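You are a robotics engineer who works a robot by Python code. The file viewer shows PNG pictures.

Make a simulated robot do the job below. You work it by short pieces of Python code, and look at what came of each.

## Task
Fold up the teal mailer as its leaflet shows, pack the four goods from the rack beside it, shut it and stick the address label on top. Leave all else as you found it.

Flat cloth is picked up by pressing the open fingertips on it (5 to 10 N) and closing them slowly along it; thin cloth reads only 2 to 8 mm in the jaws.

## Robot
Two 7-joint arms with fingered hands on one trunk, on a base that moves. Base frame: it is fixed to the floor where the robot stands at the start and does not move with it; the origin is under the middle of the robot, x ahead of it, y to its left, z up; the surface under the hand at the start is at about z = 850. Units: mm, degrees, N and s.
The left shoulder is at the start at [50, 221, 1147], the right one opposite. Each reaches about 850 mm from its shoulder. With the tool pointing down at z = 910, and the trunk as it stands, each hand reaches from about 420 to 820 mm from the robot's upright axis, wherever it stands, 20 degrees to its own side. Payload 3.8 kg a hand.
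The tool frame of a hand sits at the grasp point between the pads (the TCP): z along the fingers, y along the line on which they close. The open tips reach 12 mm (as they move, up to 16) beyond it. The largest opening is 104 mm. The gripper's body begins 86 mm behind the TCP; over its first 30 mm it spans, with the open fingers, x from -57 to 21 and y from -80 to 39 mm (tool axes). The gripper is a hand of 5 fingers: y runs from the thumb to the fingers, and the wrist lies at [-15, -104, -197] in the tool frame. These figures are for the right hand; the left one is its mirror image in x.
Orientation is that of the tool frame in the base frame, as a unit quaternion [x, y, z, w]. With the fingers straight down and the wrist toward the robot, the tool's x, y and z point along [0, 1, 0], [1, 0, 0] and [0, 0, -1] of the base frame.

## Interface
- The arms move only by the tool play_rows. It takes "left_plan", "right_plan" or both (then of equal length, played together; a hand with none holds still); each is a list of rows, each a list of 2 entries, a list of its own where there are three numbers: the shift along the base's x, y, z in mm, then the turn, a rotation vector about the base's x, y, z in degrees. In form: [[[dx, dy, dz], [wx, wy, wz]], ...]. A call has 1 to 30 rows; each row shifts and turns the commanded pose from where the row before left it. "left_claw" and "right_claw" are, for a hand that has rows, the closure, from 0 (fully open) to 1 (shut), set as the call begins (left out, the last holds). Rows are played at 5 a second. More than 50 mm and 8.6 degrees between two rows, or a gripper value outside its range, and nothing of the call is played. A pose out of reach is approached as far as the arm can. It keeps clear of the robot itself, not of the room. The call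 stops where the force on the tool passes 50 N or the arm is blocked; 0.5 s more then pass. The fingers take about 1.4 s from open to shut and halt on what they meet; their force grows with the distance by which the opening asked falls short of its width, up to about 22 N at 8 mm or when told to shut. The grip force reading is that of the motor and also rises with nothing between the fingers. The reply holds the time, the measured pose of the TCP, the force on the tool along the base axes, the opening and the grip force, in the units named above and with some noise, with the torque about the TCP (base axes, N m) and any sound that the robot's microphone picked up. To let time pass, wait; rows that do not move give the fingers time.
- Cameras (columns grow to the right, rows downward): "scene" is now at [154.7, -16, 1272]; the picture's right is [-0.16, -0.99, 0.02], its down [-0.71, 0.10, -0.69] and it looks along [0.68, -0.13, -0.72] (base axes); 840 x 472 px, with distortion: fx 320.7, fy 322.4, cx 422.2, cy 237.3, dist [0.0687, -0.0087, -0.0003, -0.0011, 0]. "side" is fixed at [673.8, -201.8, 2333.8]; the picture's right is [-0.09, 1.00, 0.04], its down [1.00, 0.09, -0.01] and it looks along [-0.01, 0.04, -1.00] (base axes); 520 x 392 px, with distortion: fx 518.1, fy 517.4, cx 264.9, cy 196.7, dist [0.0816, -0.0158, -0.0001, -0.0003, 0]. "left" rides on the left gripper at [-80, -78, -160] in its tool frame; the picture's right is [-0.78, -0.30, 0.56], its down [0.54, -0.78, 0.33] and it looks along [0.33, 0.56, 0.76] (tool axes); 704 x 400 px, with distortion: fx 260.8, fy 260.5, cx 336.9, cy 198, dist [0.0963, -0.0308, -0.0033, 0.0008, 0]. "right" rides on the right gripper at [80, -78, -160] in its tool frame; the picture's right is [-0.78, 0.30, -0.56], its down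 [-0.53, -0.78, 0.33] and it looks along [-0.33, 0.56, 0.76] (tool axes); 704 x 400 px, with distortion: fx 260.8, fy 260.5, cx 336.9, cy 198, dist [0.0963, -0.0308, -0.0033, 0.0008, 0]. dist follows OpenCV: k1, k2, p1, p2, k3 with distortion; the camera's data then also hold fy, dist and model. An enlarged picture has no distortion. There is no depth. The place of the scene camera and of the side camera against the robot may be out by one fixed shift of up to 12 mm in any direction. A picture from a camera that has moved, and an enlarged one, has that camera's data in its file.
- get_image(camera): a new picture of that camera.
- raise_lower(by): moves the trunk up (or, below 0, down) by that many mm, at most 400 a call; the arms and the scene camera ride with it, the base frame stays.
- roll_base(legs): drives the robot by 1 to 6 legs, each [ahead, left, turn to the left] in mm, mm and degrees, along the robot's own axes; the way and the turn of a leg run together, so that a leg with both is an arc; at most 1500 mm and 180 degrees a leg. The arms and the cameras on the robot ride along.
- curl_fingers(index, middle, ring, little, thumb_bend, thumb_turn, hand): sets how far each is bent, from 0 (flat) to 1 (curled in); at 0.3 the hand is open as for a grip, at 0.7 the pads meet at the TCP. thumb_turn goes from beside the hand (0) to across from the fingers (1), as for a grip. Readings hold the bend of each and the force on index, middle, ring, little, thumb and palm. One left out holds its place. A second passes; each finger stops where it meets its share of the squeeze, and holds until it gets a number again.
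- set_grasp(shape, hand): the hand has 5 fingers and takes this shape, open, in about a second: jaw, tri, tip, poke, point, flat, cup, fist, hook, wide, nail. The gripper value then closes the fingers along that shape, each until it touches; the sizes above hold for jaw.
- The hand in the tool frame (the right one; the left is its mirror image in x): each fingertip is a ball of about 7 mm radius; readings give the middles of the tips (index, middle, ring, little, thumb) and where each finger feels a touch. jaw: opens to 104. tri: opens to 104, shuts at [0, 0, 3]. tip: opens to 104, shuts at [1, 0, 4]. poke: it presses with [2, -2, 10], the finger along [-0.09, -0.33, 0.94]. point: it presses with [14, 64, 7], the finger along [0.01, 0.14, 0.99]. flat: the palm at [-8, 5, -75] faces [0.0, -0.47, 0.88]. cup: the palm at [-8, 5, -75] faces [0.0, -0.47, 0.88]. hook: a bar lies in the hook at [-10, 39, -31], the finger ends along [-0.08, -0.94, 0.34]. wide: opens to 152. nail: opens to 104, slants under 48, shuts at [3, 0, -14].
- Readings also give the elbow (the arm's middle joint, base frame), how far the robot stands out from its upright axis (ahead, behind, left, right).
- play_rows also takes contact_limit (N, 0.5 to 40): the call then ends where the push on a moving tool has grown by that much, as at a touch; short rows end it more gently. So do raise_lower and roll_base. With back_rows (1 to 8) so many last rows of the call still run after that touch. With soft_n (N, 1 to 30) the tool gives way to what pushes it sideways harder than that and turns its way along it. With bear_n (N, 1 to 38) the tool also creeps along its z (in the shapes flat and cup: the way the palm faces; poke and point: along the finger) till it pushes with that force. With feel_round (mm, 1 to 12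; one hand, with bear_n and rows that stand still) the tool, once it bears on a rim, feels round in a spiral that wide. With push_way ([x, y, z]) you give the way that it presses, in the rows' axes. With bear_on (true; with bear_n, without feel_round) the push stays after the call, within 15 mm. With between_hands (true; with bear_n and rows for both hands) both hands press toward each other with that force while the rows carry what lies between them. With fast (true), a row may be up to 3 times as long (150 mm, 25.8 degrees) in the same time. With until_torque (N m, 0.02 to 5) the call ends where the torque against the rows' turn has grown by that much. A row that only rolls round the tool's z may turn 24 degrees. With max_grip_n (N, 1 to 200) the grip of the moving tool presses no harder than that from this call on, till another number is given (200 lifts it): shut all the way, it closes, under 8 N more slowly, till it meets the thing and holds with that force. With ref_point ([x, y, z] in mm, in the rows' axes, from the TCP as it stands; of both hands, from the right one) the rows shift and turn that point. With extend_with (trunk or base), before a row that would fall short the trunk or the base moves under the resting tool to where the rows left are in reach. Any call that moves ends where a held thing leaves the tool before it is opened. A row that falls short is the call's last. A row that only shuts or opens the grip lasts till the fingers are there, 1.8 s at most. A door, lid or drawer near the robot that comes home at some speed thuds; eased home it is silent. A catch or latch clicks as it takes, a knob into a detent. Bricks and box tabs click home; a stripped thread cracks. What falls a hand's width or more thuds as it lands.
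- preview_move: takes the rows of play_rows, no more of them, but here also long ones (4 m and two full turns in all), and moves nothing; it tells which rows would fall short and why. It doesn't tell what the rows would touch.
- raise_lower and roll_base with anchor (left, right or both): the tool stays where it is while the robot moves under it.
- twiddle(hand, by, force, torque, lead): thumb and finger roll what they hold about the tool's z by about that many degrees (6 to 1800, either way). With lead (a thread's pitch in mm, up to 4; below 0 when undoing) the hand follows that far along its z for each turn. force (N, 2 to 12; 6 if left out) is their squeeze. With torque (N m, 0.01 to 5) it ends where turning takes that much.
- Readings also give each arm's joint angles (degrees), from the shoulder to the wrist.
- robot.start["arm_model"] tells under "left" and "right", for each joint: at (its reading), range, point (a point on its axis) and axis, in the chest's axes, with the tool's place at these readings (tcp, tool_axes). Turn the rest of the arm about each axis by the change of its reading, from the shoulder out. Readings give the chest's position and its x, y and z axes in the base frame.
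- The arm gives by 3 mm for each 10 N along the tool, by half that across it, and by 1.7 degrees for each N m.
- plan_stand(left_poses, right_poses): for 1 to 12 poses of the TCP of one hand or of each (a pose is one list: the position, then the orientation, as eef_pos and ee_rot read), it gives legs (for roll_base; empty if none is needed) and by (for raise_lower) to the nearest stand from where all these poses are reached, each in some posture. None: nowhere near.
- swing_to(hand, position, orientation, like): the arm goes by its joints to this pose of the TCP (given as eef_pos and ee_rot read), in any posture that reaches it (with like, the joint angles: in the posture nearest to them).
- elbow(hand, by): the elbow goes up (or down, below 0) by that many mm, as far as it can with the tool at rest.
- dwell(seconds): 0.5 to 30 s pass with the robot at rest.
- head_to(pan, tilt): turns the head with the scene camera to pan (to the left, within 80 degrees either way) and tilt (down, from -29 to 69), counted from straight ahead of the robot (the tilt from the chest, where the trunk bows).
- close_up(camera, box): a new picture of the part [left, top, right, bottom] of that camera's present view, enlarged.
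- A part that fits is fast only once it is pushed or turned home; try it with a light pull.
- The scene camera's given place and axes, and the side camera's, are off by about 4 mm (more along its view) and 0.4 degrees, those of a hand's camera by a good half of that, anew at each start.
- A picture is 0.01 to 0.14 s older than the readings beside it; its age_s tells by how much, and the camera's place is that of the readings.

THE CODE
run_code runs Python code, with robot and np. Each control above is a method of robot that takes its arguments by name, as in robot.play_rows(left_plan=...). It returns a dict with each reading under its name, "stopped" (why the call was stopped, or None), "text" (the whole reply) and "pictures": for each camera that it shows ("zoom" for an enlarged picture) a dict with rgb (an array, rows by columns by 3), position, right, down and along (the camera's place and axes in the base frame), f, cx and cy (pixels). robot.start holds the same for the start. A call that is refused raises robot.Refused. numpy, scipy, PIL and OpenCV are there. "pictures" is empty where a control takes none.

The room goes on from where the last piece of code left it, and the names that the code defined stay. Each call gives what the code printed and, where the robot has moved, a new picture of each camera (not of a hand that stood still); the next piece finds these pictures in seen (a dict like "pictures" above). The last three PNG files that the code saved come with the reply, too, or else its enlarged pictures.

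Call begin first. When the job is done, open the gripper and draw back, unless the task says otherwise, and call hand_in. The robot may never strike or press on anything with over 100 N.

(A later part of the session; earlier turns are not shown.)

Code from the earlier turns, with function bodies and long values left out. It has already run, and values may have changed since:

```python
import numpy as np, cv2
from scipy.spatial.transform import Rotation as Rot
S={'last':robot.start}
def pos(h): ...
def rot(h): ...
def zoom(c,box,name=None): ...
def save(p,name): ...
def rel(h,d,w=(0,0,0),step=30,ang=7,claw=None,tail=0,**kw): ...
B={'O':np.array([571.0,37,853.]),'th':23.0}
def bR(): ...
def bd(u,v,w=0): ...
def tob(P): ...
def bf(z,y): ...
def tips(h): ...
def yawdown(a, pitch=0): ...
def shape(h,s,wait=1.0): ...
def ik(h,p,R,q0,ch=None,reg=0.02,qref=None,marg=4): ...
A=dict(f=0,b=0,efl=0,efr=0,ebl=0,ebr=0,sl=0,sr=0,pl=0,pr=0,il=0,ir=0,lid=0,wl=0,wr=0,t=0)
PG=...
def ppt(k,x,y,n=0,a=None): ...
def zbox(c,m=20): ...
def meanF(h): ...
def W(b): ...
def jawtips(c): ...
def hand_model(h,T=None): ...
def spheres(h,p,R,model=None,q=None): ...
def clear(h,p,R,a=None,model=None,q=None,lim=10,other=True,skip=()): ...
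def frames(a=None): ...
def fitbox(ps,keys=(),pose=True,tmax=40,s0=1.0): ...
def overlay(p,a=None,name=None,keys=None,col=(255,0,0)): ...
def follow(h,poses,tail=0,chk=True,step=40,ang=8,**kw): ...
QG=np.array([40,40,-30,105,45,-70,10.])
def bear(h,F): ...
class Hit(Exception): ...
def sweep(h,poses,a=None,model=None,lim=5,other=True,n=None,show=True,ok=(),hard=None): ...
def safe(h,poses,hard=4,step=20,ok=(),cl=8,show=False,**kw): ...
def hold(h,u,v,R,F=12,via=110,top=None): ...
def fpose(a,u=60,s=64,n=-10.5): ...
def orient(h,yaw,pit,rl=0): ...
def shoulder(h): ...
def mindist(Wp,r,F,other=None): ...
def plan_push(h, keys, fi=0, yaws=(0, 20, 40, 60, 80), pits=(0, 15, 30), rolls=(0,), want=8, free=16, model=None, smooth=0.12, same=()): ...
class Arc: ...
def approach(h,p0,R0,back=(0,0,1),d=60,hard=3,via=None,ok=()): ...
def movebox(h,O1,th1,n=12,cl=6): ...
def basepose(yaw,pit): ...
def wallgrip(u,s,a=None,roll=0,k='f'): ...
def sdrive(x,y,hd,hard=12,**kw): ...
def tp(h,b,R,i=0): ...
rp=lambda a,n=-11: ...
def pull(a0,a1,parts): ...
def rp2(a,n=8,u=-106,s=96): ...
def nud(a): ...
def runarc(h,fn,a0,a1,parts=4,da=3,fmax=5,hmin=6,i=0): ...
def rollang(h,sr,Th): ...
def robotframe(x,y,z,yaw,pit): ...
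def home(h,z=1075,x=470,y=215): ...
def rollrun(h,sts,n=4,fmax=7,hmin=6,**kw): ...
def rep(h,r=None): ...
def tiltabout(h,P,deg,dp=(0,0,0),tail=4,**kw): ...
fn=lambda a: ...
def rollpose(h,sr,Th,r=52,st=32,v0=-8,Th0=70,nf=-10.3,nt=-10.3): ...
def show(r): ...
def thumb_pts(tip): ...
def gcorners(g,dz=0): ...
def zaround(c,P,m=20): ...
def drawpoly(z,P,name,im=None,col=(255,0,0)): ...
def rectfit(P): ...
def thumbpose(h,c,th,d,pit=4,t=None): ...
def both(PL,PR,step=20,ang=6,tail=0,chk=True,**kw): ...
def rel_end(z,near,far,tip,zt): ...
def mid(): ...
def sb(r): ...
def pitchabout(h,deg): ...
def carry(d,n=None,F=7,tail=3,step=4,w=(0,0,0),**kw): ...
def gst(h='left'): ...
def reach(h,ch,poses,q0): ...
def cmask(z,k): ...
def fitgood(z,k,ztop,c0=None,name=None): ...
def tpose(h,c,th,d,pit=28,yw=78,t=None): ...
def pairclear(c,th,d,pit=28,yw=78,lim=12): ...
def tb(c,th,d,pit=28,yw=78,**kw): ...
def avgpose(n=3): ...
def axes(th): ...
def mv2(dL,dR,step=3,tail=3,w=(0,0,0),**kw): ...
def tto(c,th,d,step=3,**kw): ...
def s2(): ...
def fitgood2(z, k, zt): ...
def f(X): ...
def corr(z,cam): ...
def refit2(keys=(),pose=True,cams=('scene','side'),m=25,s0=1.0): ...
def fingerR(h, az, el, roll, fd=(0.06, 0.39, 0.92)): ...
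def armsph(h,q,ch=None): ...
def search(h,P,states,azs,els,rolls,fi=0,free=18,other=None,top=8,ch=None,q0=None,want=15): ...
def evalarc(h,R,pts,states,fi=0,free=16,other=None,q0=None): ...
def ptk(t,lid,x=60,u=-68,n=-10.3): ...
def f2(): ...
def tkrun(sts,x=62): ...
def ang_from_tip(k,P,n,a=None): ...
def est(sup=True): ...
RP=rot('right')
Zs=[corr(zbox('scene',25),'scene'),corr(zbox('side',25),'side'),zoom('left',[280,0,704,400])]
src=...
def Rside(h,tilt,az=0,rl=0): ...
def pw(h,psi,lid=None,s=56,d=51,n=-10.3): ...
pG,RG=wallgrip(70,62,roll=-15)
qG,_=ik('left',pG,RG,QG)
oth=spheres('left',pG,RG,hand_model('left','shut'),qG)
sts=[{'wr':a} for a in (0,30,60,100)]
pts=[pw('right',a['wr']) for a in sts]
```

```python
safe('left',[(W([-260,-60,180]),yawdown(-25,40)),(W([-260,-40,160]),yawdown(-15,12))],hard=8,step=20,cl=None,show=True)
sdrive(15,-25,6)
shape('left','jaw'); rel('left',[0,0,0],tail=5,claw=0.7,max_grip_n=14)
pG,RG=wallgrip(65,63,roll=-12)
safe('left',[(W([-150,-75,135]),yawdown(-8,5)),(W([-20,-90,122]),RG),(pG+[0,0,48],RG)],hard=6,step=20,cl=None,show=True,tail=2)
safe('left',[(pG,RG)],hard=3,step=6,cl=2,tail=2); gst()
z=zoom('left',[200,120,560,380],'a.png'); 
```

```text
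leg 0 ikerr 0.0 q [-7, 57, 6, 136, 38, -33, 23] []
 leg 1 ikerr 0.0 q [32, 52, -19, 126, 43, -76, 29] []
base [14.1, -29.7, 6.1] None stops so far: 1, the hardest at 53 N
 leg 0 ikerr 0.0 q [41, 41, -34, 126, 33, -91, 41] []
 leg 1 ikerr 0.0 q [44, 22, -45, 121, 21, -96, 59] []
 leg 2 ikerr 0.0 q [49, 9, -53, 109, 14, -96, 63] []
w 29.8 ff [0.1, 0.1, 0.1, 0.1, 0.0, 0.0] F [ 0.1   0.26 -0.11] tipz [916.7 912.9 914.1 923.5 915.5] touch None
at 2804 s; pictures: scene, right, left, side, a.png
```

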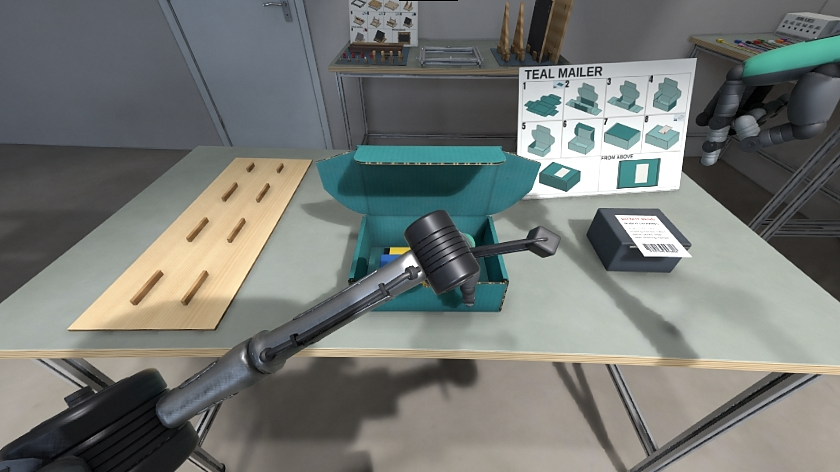

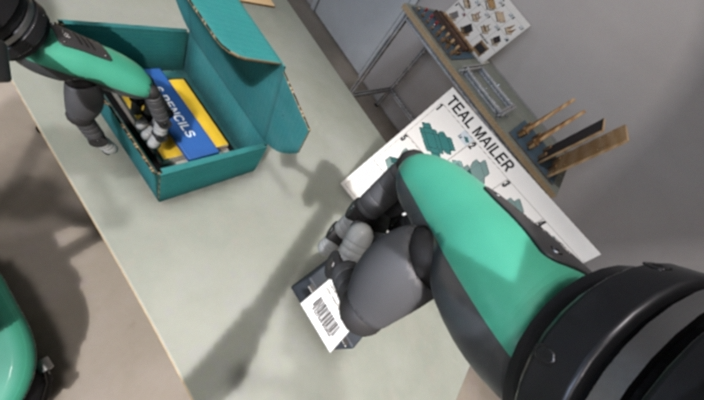

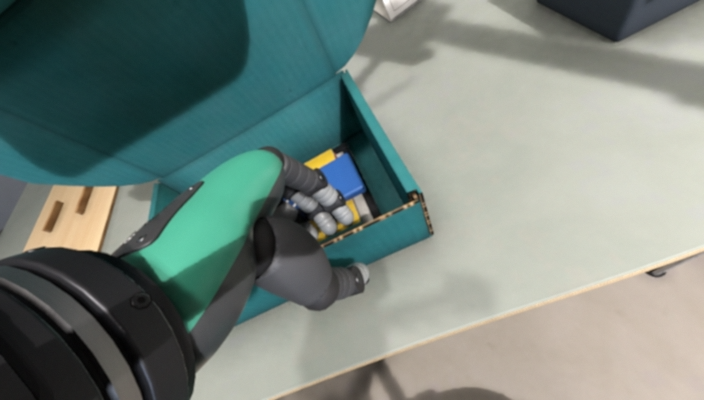

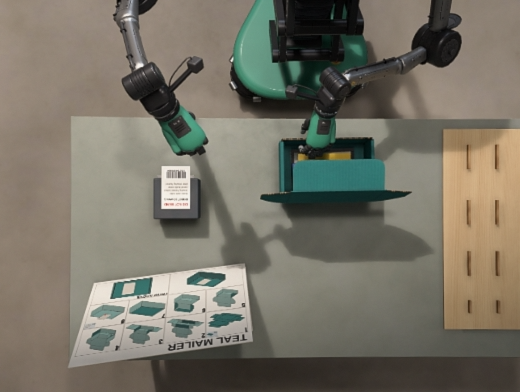

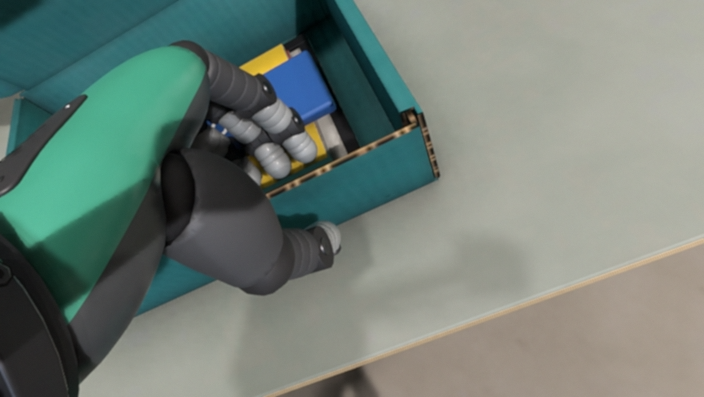

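```python
r=rel('left',[0,0,0],tail=5,claw=0.88,max_grip_n=14); r=rel('left',[0,0,0],tail=7,claw=1.0); gst()
for k in range(3):
    if meanF('left')[2]>4: break
    r=rel('left',[0,0,-1.5],tail=3); gst()
A['t']=73
Zs=[corr(zbox('scene',25),'scene'),corr(zbox('side',25),'side')]; fitbox(Zs,['lid'],s0=0.4)
RW=Rside('right',18,0); P0=pw('right',-7,s=66,d=58); print(P0)
safe('right',[tp('right',np.array([270,30,230]),Rside('right',45,15)),tp('right',P0+[55,5,10],RW),tp('right',P0,RW)],hard=2,step=18,cl=None,show=True,tail=2); f2()
z=corr(zbox('scene',25),'scene'); overlay(z,name='a.png',keys=['lid','wl','wr','t','f','b'])
z=corr(zbox('side',35),'side'); overlay(z,name='b.png',keys=['lid','wl','wr','t','f','b'])
```

```text
w 0.0 ff [5.1, 2.4, 3.0, 2.3, 12.6, 0.1] F [ 0.04 -0.39  0.1 ] tipz [917.3 913.8 911.  921.4 915.7] touch [[-6.1, 1.7, 3.1], [11.1, 1.3, 3.1], [28.0, 1.1, 1.2], [43.5, 1.6, -12.5], [-0.4, -2.6, 3.4]]
w 0.0 ff [5.3, 2.1, 3.6, 2.4, 12.8, 0.0] F [ 0.95  0.19 -0.06] tipz [917.7 912.7 910.7 921.1 915.4] touch [[-7.4, 0.9, 3.6], [10.9, 1.9, 4.4], [27.3, 1.1, 1.4], [42.5, 0.6, -12.5], [-0.4, -2.4, 3.0]]
w 0.0 ff [5.6, 2.2, 3.7, 2.3, 13.4, 0.0] F [0.37 0.36 2.22] tipz [917.5 912.4 912.1 920.7 915.1] touch [[-6.9, 0.6, 3.7], [10.7, 1.0, 4.3], [27.9, 0.8, 1.3], [43.3, 0.9, -11.8], [-0.5, -2.2, 3.7]]
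w 0.0 ff [5.8, 2.3, 4.1, 2.3, 14.0, 0.0] F [0.22 0.47 5.23] tipz [916.6 912.  911.2 919.8 914.2] touch [[-6.8, 0.5, 3.4], [11.0, 1.2, 4.6], [27.5, 0.8, 0.9], [43.7, 0.8, -12.6], [0.1, -2.0, 2.7]]
fit [572.4  21.  853. ] 6.3 {'lid': 12.4} 24252 1s
[170.31242256  93.75645119 147.73133244]
 leg 0 ikerr 0.0 q [41, 55, -13, 98, 75, -64, 47] []
 leg 1 ikerr 0.0 q [50, 30, -10, 55, 98, -65, 6] []
 leg 2 ikerr 0.0 q [45, 28, -12, 64, 95, -59, 12] [(2.9, 'thumb', 'wr')]
    l tip [70.0, -77.0, 63.0] ff [5.9, 2.3, 4.9, 2.1, 14.3, 0.0] F [-0.8, 0.3, 5.6] | r tip [170.0, 95.0, 149.0] ff [0.1, 0.0, 0.1, 0.0, 0.1, 0.0] F [-0.0, 0.3, 0.1]
at 2817 s; pictures: scene, right, left, side, a.png, b.png
```

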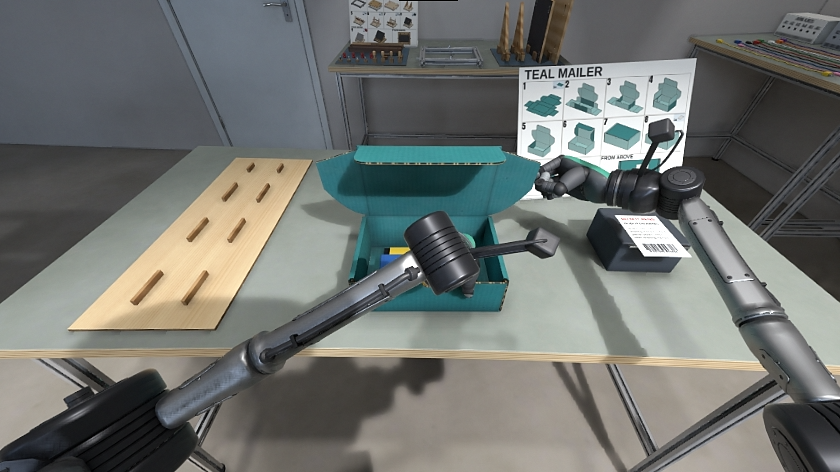

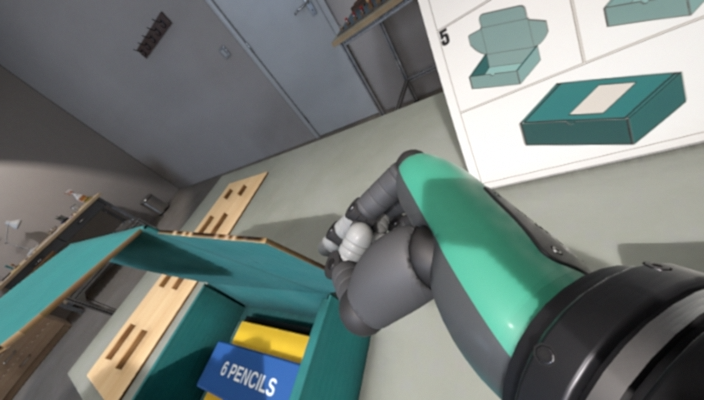

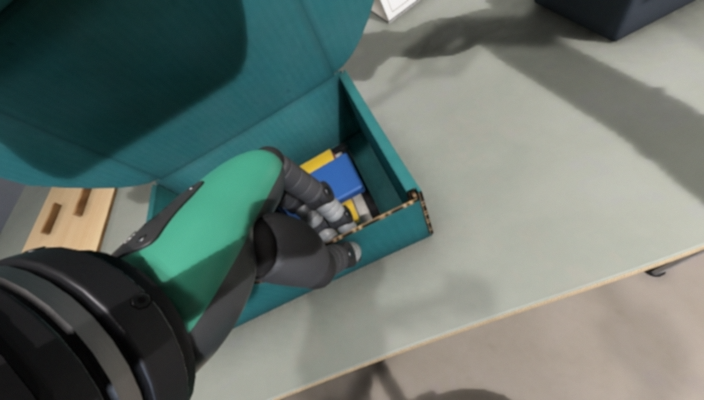

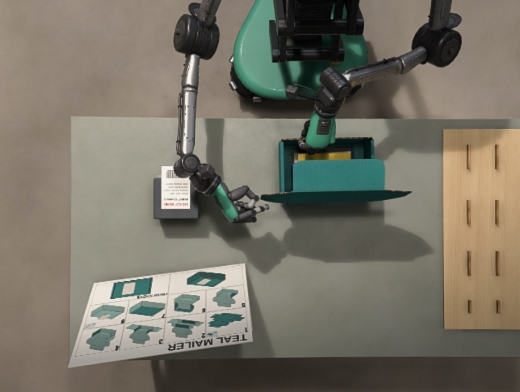

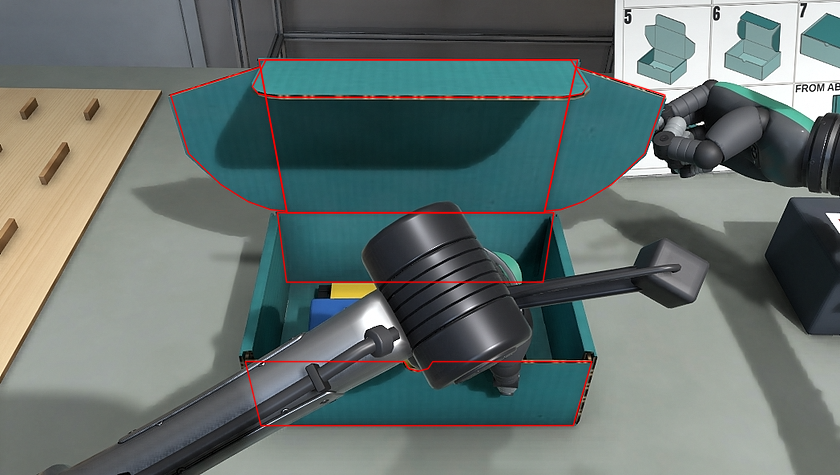

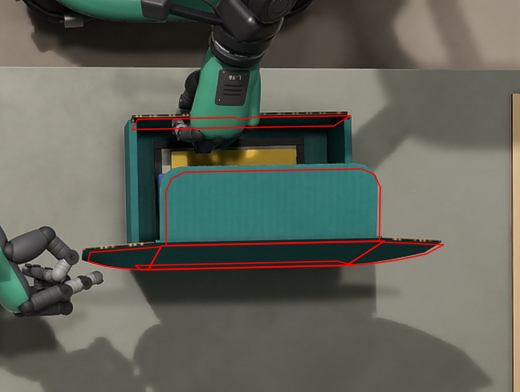

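```python
def wrun(h,sts,R,s=66,d=57,lim=7):
    for psi,lid in sts:
        r=follow(h,[tp(h,pw(h,psi,lid,s,d),R)],step=4,ang=4,tail=3,contact_limit=lim); print(psi,lid,end=''); f2()
        if r['stopped']: break
wrun('right',[(4,12.4),(14,13),(25,14),(37,14),(50,14)],RW)
A['wr']=42; A['lid']=20
Zs=refit2(['lid','wr'],s0=0.5); zoom('right',[150,170,400,400],'c.png')
```

```text
4 12.4    l tip [70.0, -78.0, 61.0] ff [4.3, 2.5, 3.7, 2.8, 13.7, 0.1] F [-0.4, -0.1, 5.5] | r tip [174.0, 84.0, 144.0] ff [0.3, 0.0, 0.0, 0.0, 0.0, 0.1] F [0.2, 0.4, 0.2]
14 13    l tip [70.0, -78.0, 61.0] ff [4.5, 2.5, 3.1, 3.4, 13.7, 0.0] F [-0.8, -0.6, 5.0] | r tip [172.0, 71.0, 147.0] ff [1.3, 0.0, 0.0, 0.0, 0.0, 0.0] F [0.1, 1.1, -0.2]
25 14    l tip [70.0, -78.0, 61.0] ff [4.5, 2.5, 2.9, 4.3, 14.0, 0.0] F [-1.0, -0.1, 5.0] | r tip [170.0, 60.0, 142.0] ff [1.1, 0.0, 0.0, 0.0, 0.0, 0.0] F [1.2, 1.1, 0.6]
37 14    l tip [70.0, -78.0, 61.0] ff [4.6, 2.0, 2.1, 4.1, 13.6, 0.0] F [-0.7, -1.1, 4.8] | r tip [165.0, 52.0, 140.0] ff [2.2, 0.0, 0.0, 0.1, 0.1, 0.0] F [0.6, 2.1, 0.2]
50 14    l tip [70.0, -78.0, 63.0] ff [4.4, 2.2, 1.7, 3.8, 14.0, 0.0] F [-1.4, -2.6, 4.5] | r tip [160.0, 38.0, 137.0] ff [4.2, 0.1, 0.0, 0.1, 0.0, 0.0] F [3.1, 3.6, -0.2]
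fit [571.6  21.1 853. ] 7.5 {'lid': 27.8, 'wr': 34.6} 23707 1s
at 2826 s; pictures: scene, right, side, a.png, b.png, c.png
```

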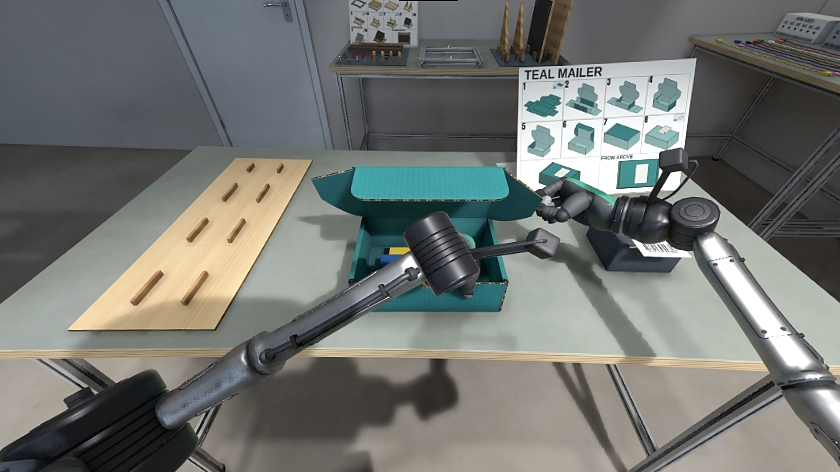

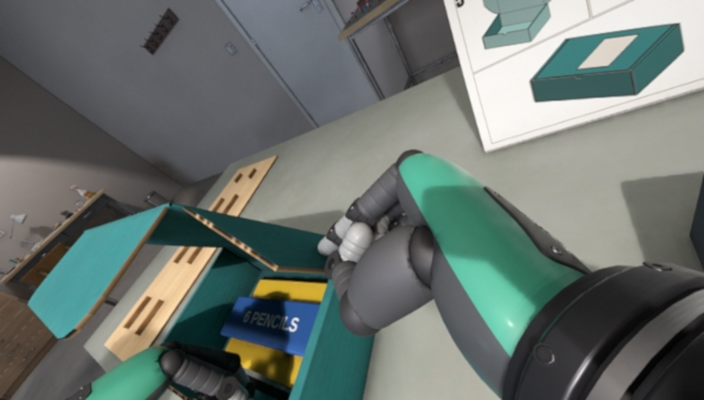

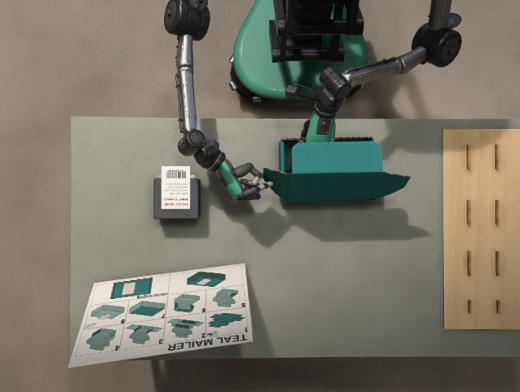

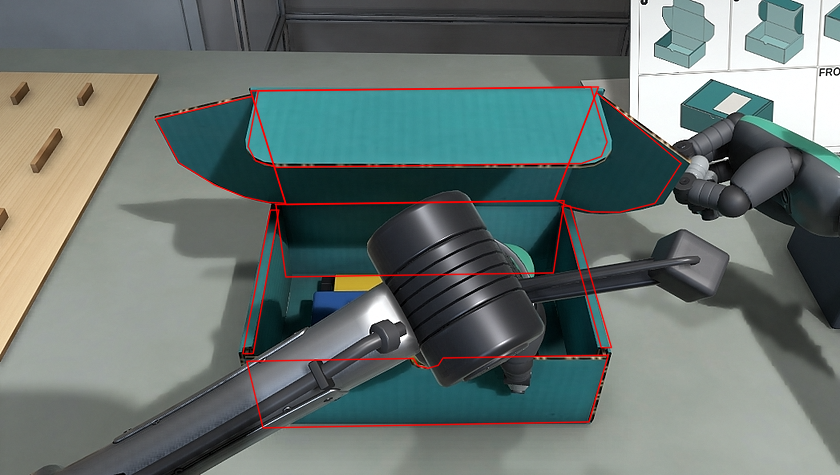

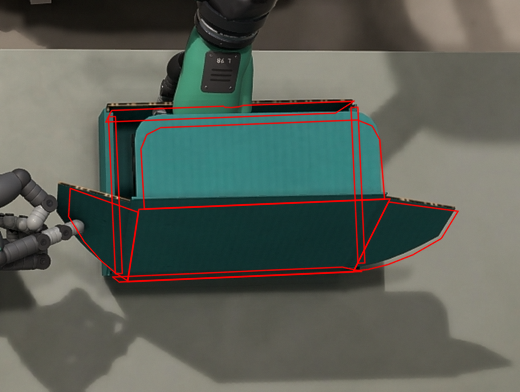

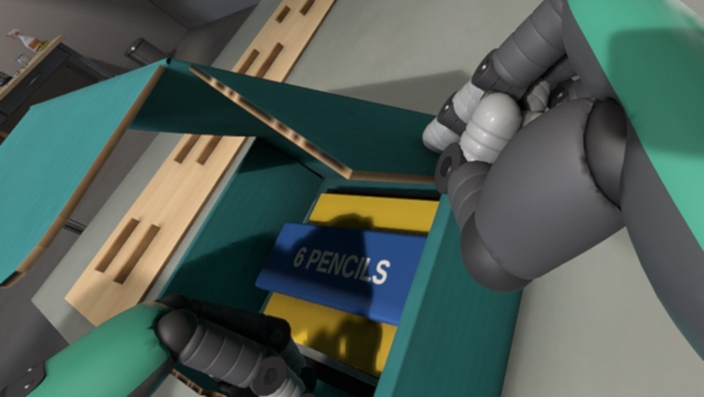

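```python
B['O'][:2]=[572.2,20.5]; B['th']=6.6; A['lid']=29.5
print(ang_from_tip('wr',tob(tips('right')[0]),-10.0), S['last'].get('right_touch'), tob(pos('right')+rot('right').apply([2.8,-0.4,3.8])))
for lid,psi in ((29,32),(26,45),(22,60),(18,75),(15,90),(14,100)):
    O,e1,e2,n=frames({'lid':lid,'wr':psi})['wr']; E=np.array([O+x*e1+y*e2-3*n for x,y in PG['wr']][:4])
    print(lid,psi,pw('right',psi,lid,62,58).round(1),'edge u,w',E[:,[0,2]].round(1).tolist())
```

```text
(34.96854745180159, np.float64(73.27833663717666), np.float64(49.04538252471407)) [[0.7, -2.9, 5.9], None, None, None, None] [158.88268285  35.95871541 137.58607938]
29 32 [168.6  40.3 126.3] edge u,w [[115.6, 82.8], [127.5, 81.4], [142.7, 86.3], [159.7, 100.7]]
26 45 [162.3  32.  124.2] edge u,w [[116.1, 82.5], [126.0, 80.6], [138.7, 84.9], [152.9, 98.9]]
22 60 [151.9  24.5 124.3] edge u,w [[116.6, 82.2], [123.6, 80.3], [132.6, 84.8], [142.6, 99.2]]
18 75 [139.   19.7 126.5] edge u,w [[116.9, 82.0], [120.5, 80.5], [125.2, 85.9], [130.4, 101.4]]
15 90 [124.3  17.7 129. ] edge u,w [[117.0, 81.8], [117.0, 81.0], [117.0, 87.2], [117.0, 103.8]]
14 100 [114.1  17.7 130.1] edge u,w [[117.0, 81.7], [114.5, 81.2], [111.4, 87.8], [107.9, 104.8]]
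at 2826 s; pictures: none, as the robot has not moved
```

```python
print(pw('right',35,29.5,73,49))
wrun('right',[(43,25),(52,20.5),(62,17)],RW,s=72,d=50,lim=4)
A['wr']=58; A['lid']=19
Zs=refit2(['lid','wr'],pose=False,s0=0.5); z=zaround('scene',W(np.array([[110,60,70],[180,100,130]])),10); save(z,'c.png')
print(ang_from_tip('wr',tob(tips('right')[0]),-10.0))
```

```text
[160.04628746  37.20532673 136.8408746 ]
43 25    l tip [69.0, -78.0, 63.0] ff [4.4, 2.2, 1.7, 3.9, 13.8, 0.1] F [-1.8, -2.0, 5.0] | r tip [159.0, 36.0, 137.0] ff [4.5, 0.0, 0.0, 0.0, 0.0, 0.1] F [3.7, 3.2, -0.2]
52 20.5    l tip [69.0, -78.0, 64.0] ff [4.6, 2.1, 1.6, 2.9, 14.1, 0.0] F [-3.8, -3.3, 5.0] | r tip [153.0, 35.0, 139.0] ff [5.8, 0.0, 0.0, 0.0, 0.2, 0.0] F [6.1, 4.2, -0.0]
stopped: stopped in row 4 (right hand): the force on the tool changed by as much as was asked; the comma
62 17    l tip [68.0, -79.0, 63.0] ff [5.0, 2.2, 1.0, 2.7, 12.8, 0.0] F [-4.4, -5.9, 4.5] | r tip [150.0, 35.0, 141.0] ff [3.8, 0.0, 0.0, 0.1, 0.0, 0.1] F [8.5, 6.0, 1.9]
fit [572.2  20.5 853. ] 6.6 {'lid': 26.6, 'wr': 39.3} 27770 1s
Traceback (most recent call last):
  File "code280", line 4, in <module>
    Zs=refit2(['lid','wr'],pose=False,s0=0.5); z=zaround('scene',W(np.array([[110,60,70],[180,100,130]])),10); save(z,'c.png')
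                                                                 ~^^^^^^^^^^^^^^^^^^^^^^^^^^^^^^^^^^^^^^^
ValueError: setting an array element with a sequence. The requested array has an inhomogeneous shape after 1 dimensions. The detected shape was (3,) + inhomogeneous part.
at 2829 s; pictures: scene, right, side, a.png, b.png
```

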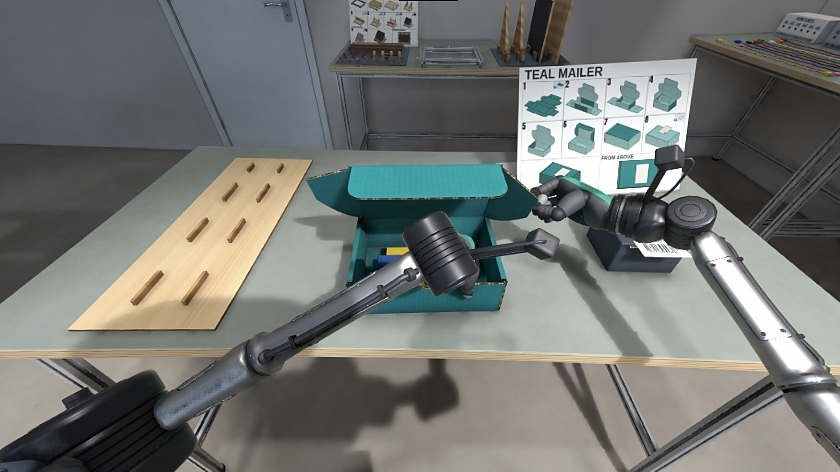

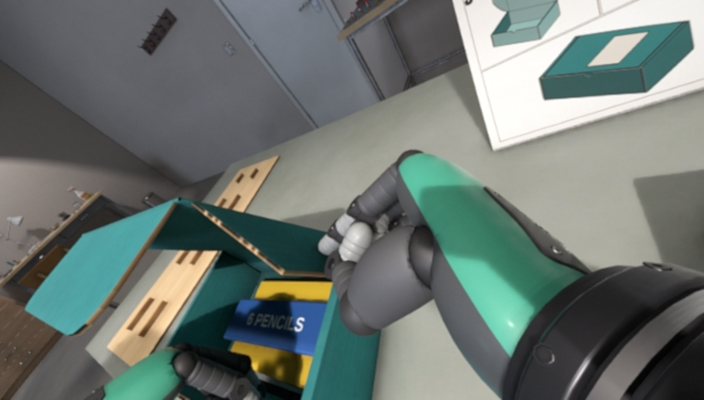

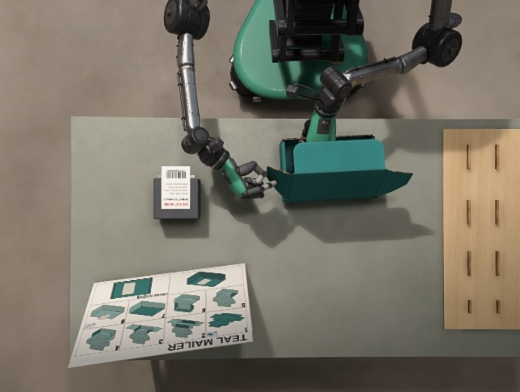

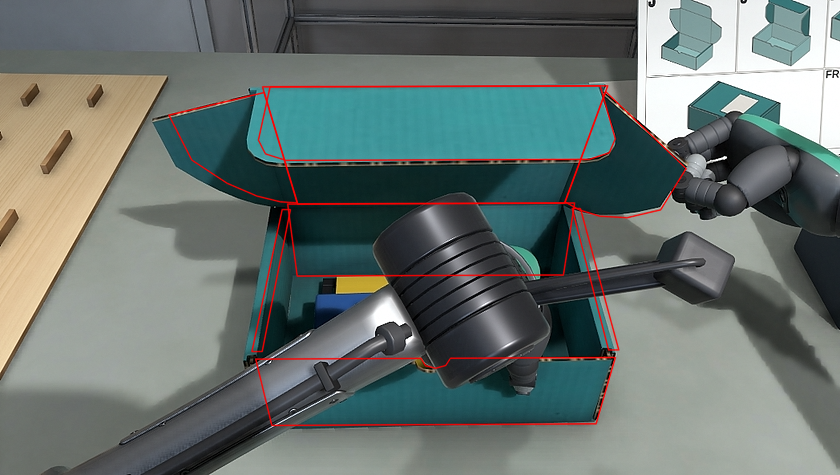

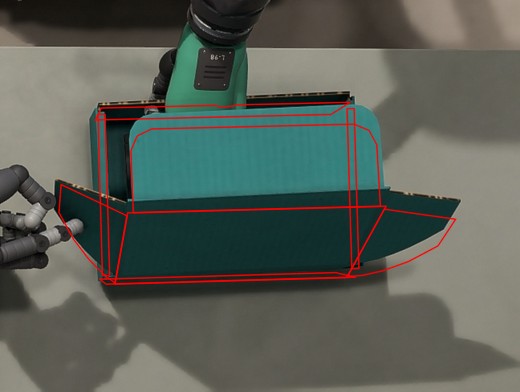

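```python
def WW(P): return B['O']+np.array(P,float)@bR().T
r=follow('right',[tp('right',np.array([165,42,139]),RW)],step=5,tail=2); f2()
z=zaround('scene',WW([[105,55,65],[150,100,105]]),4); save(z,'a.png')
r=follow('right',[tp('right',np.array([178,62,143]),RW),tp('right',np.array([190,90,147]),RW)],step=6,tail=3); f2()
z=zaround('scene',WW([[105,55,65],[150,100,105]]),4); save(z,'b.png')
z=zaround('scene',WW([[-105,55,65],[-150,100,105]]),4); save(z,'c.png')
```

```text
l tip [68.0, -76.0, 64.0] ff [5.9, 2.2, 1.4, 3.5, 12.4, 0.0] F [-2.3, 0.2, 1.9] | r tip [164.0, 37.0, 141.0] ff [0.9, 0.0, 0.0, 0.0, 0.0, 0.0] F [0.6, 0.7, 0.8]
    l tip [68.0, -77.0, 64.0] ff [6.4, 2.8, 1.2, 3.0, 13.1, 0.0] F [-1.6, 0.1, 2.0] | r tip [187.0, 93.0, 147.0] ff [0.1, 0.0, 0.1, 0.0, 0.0, 0.0] F [-0.0, 0.2, -0.2]
at 2834 s; pictures: scene, right, side, a.png, b.png, c.png
```

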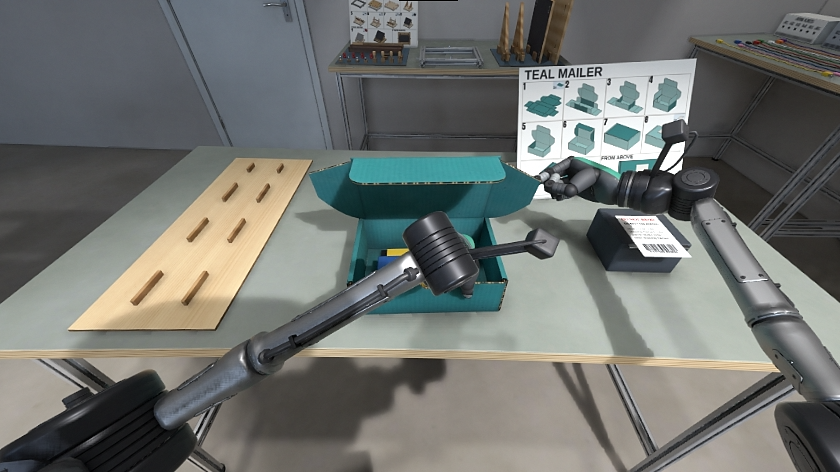

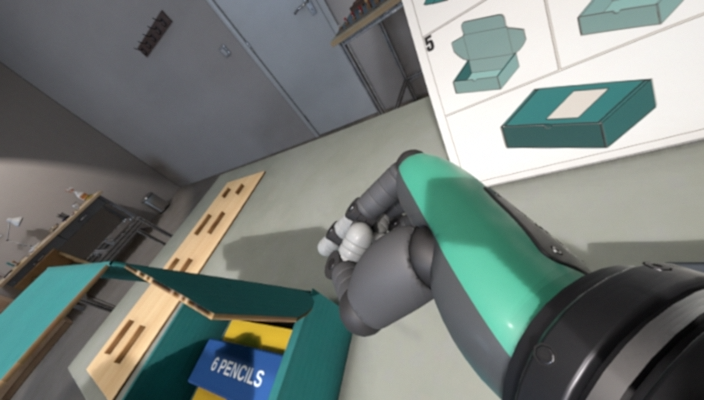

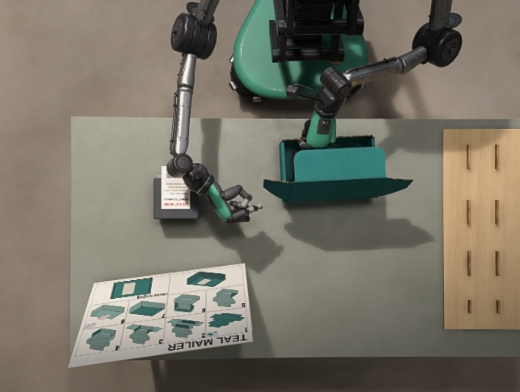

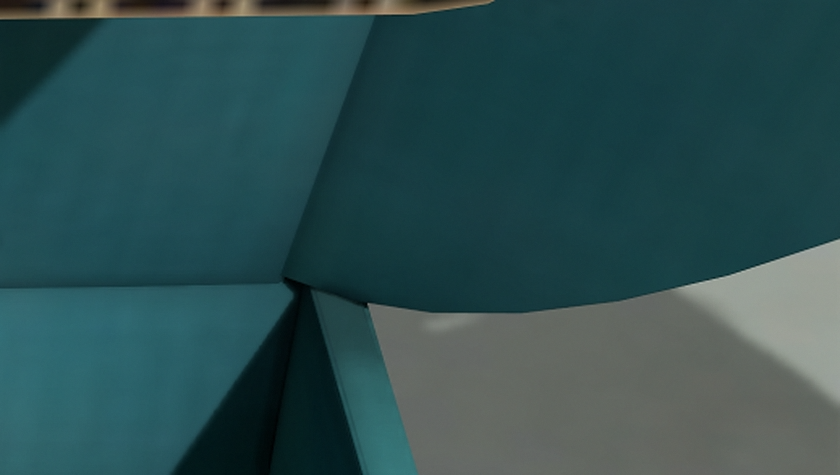

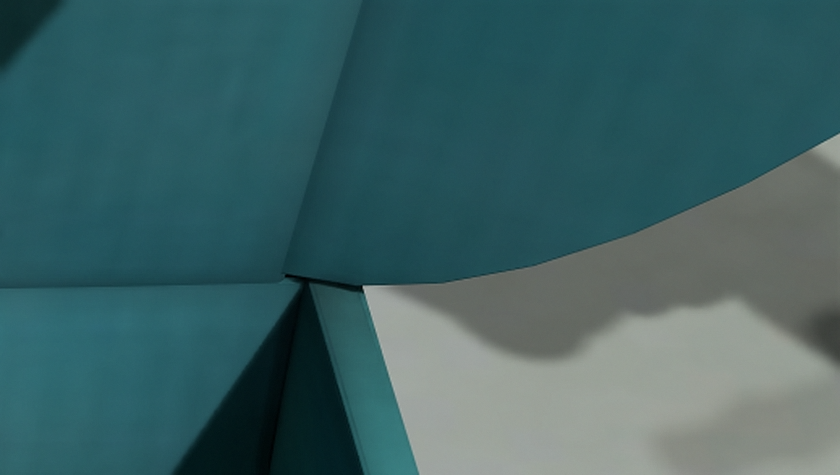

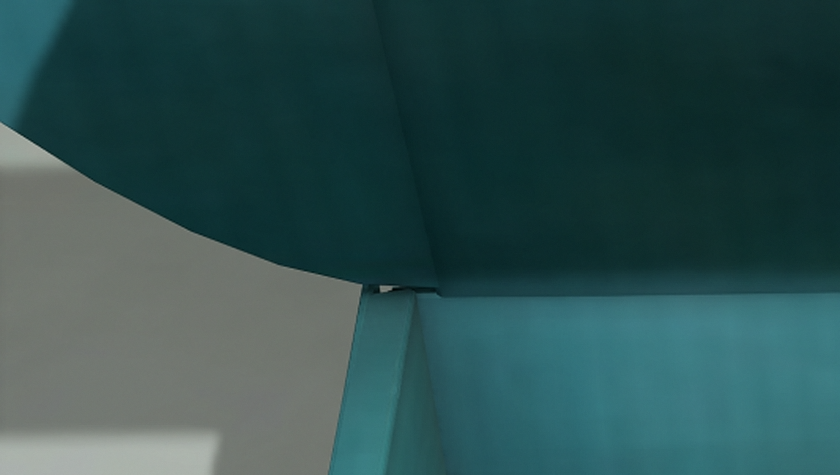

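```python
r=rel('left',[0,0,1.2],tail=2); r=rel('left',[0,0,0],tail=6,claw=0.8); gst()
A['lid']=22; A['wr']=12
Zs=refit2(['lid','wr','wl'],s0=0.5)
p,R=pos('left'),rot('left')
sweep('left',[(p+[0,0,30],R),(p+[0,0,33]+bd(0,-70,0),R)],lim=15)
```

```text
w 20.4 ff [0.0, 0.0, 0.0, 0.0, 0.0, 0.0] F [-0.07  0.08  0.04] tipz [918.  913.9 915.  923.3 916.5] touch None
fit [570.   24.2 853. ] 7.7 {'lid': 20.7, 'wr': 22.1, 'wl': 6.1} 21730 0s
 leg 0 ikerr 0.0 q [51, 13, -57, 109, 17, -93, 67] [(6.6, 'thumb', 'f'), (11.1, 'index', 'f'), (12.0, 'middle', 'f'), (12.5, 'ring', 'f')]
 leg 1 ikerr 0.0 q [47, 14, -61, 121, 13, -101, 73] [(5.1, 'middle', 'f'), (6.1, 'ring', 'f'), (9.3, 'index', 'f'), (14.3, 'little', 'f')]
at 2838 s; pictures: scene, left, side, a.png, b.png
```

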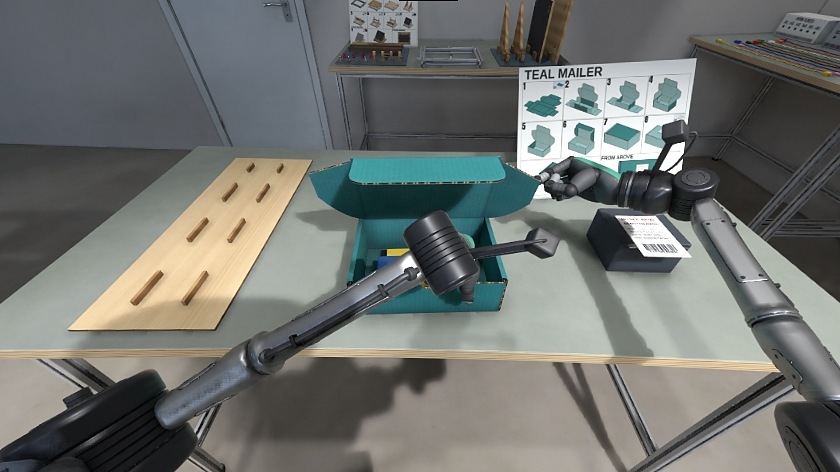

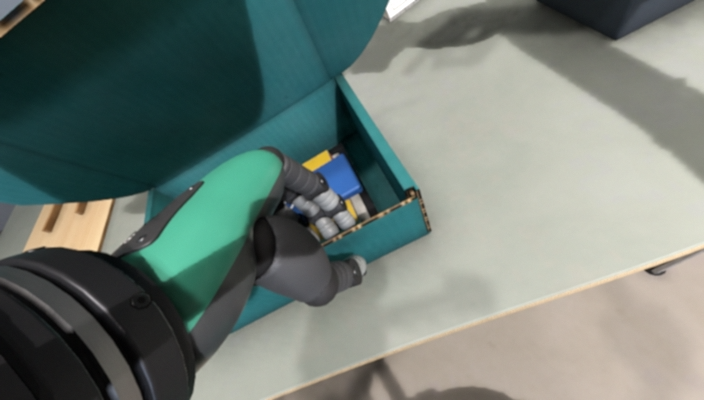

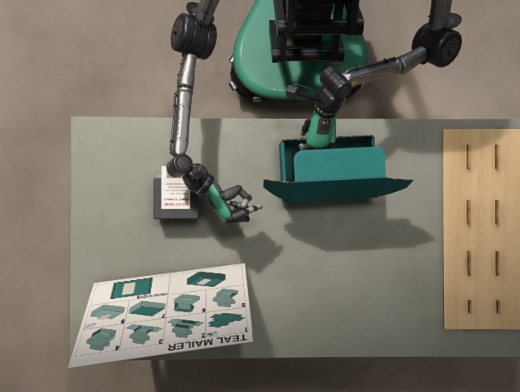

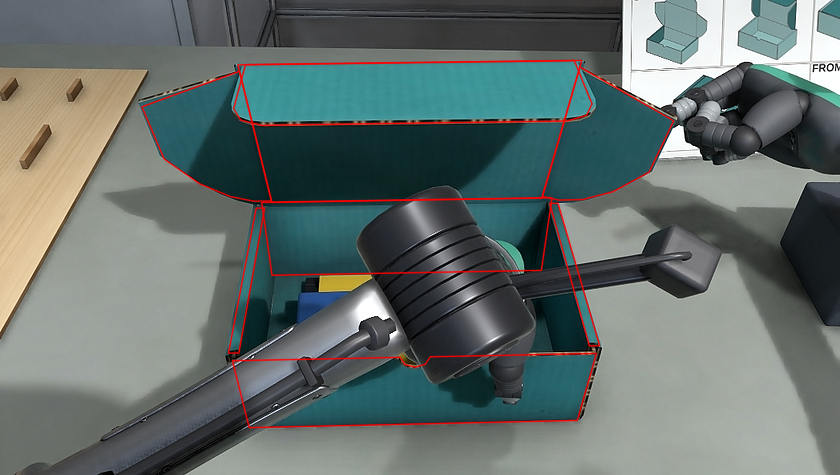

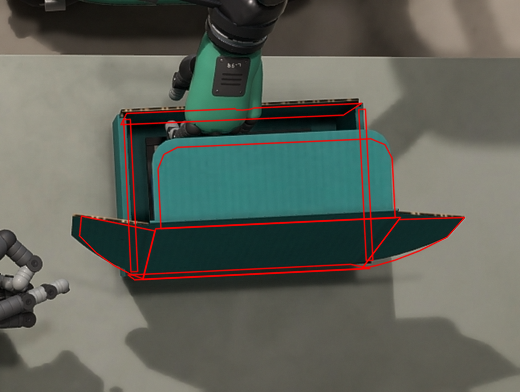

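```python
A['wl']=0
src='''
def tuckgrip(u,x=52,a=None,yaw=0):
    O,e1,e2,n=frames(a)['t']; R=Rot.from_rotvec(bd(*(-n))*yaw,degrees=True)*bf(-e2,-n)
    return W(O+u*e1+x*e2-1.5*n)-R.apply([0,-0.5,3]),R
'''
exec(src); open('lib40.py','w').write(src)
p,R=pos('left'),rot('left')
safe('left',[(p+[0,0,34],R),(p+[0,0,38]+bd(0,-55,0),R)],hard=3,step=8,cl=None)
rel('left',[0,0,0],tail=2,claw=0.68)
pT,RT=tuckgrip(58,yaw=-12)
P=[(W([58,-130,160]),yawdown(-8,35)),(W([55,-110,215]),yawdown(-12,70)),(pT+bd(-12,-60,0),RT)]
safe('left',P,hard=8,step=20,cl=None,show=True,tail=2)
sweep('left',[(pT,RT)],lim=14)
z=zoom('left',[200,80,560,330]); overlay(z,name='a.png',keys=['t','lid','wr']); z=zoom('right',[0,200,300,400]); overlay(z,name='b.png',keys=['t','lid','wr'])
```

```text
leg 0 ikerr 0.0 q [56, 17, -78, 127, -16, -99, 71] []
 leg 1 ikerr 0.0 q [61, 25, -92, 125, -53, -88, 87] []
 leg 2 ikerr 0.0 q [64, 25, -97, 111, -73, -87, 102] []
 leg 0 ikerr 0.0 q [67, 21, -95, 99, -70, -82, 109] []
at 2845 s; pictures: scene, left, side, a.png, b.png
```

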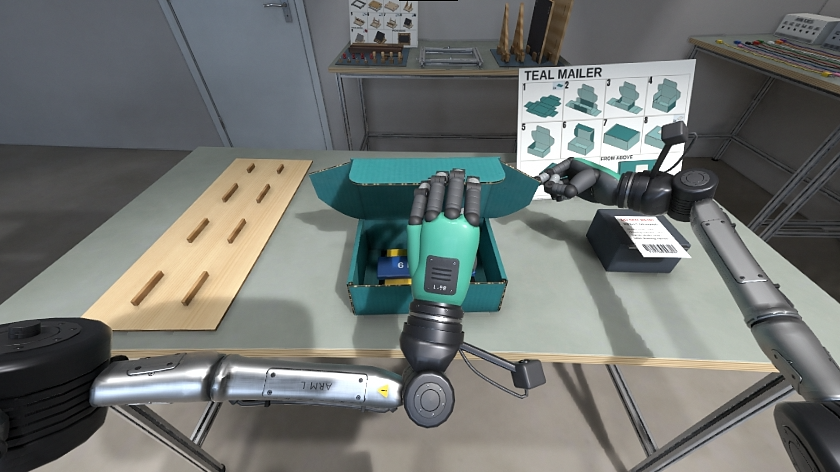

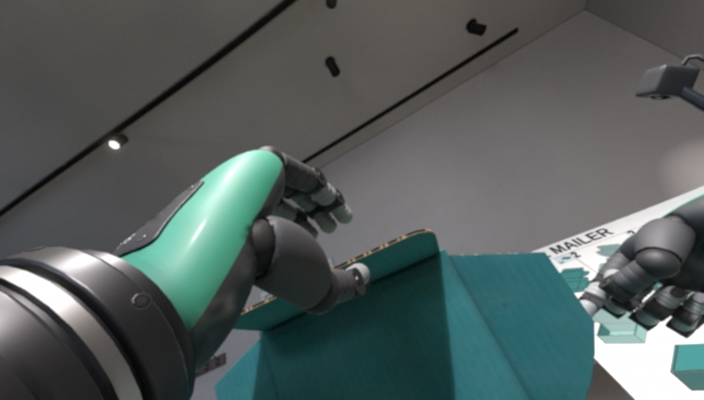

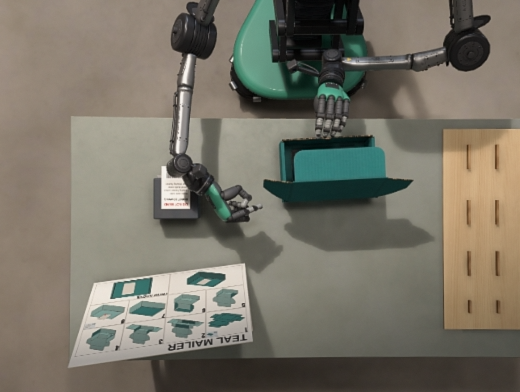

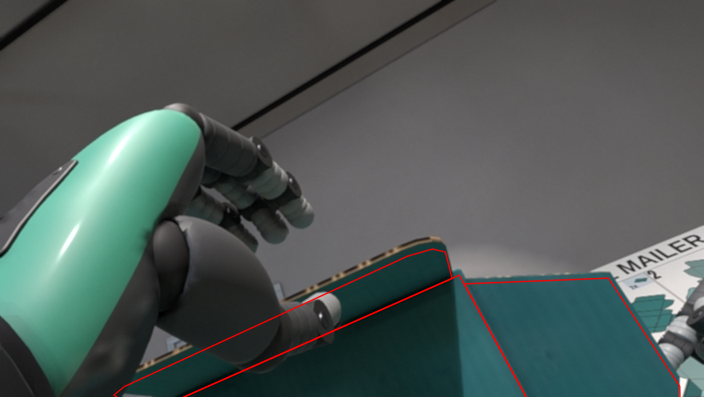

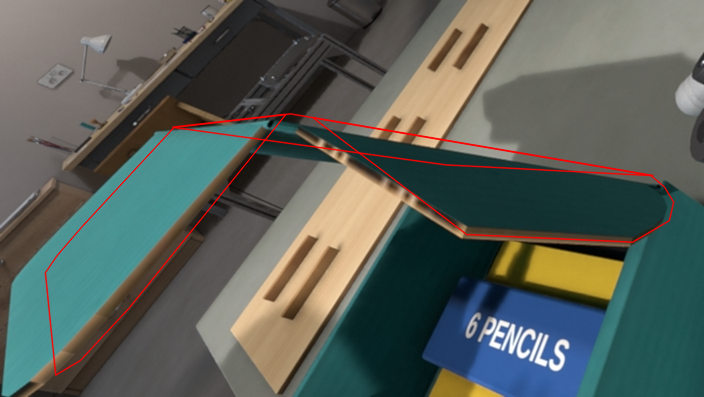

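```python
A['lid']=24; A['t']=68; A['wr']=17
overlay(z,name='b.png',keys=['t','lid','wr'])
pT,RT=tuckgrip(58,yaw=-12)
r=safe('left',[(pT,RT)],hard=3,step=8,cl=2,tail=2); gst()
r=rel('left',[0,0,0],tail=5,claw=0.88,max_grip_n=14); r=rel('left',[0,0,0],tail=7,claw=1.0); gst()
z=zoom('right',[0,180,330,400]); overlay(z,name='a.png',keys=['t','lid','wr'])
```

```text
w 33.4 ff [0.1, 0.0, 0.0, 0.1, 0.1, 0.0] F [-0.11  0.06 -0.26] tipz [1108.9 1109.2 1109.6 1111.4 1059.2] touch None
w 0.0 ff [5.6, 4.6, 3.5, 1.8, 14.0, 0.1] F [-0.21 -0.11  0.8 ] tipz [1091.4 1091.2 1091.7 1091.5 1078.1] touch [[-5.1, 1.2, 3.8], [11.6, 1.7, 3.8], [27.0, 2.0, 1.5], [41.6, 1.3, -12.4], [-0.6, -1.6, 3.2]]
at 2852 s; pictures: scene, left, side, b.png, a.png
```

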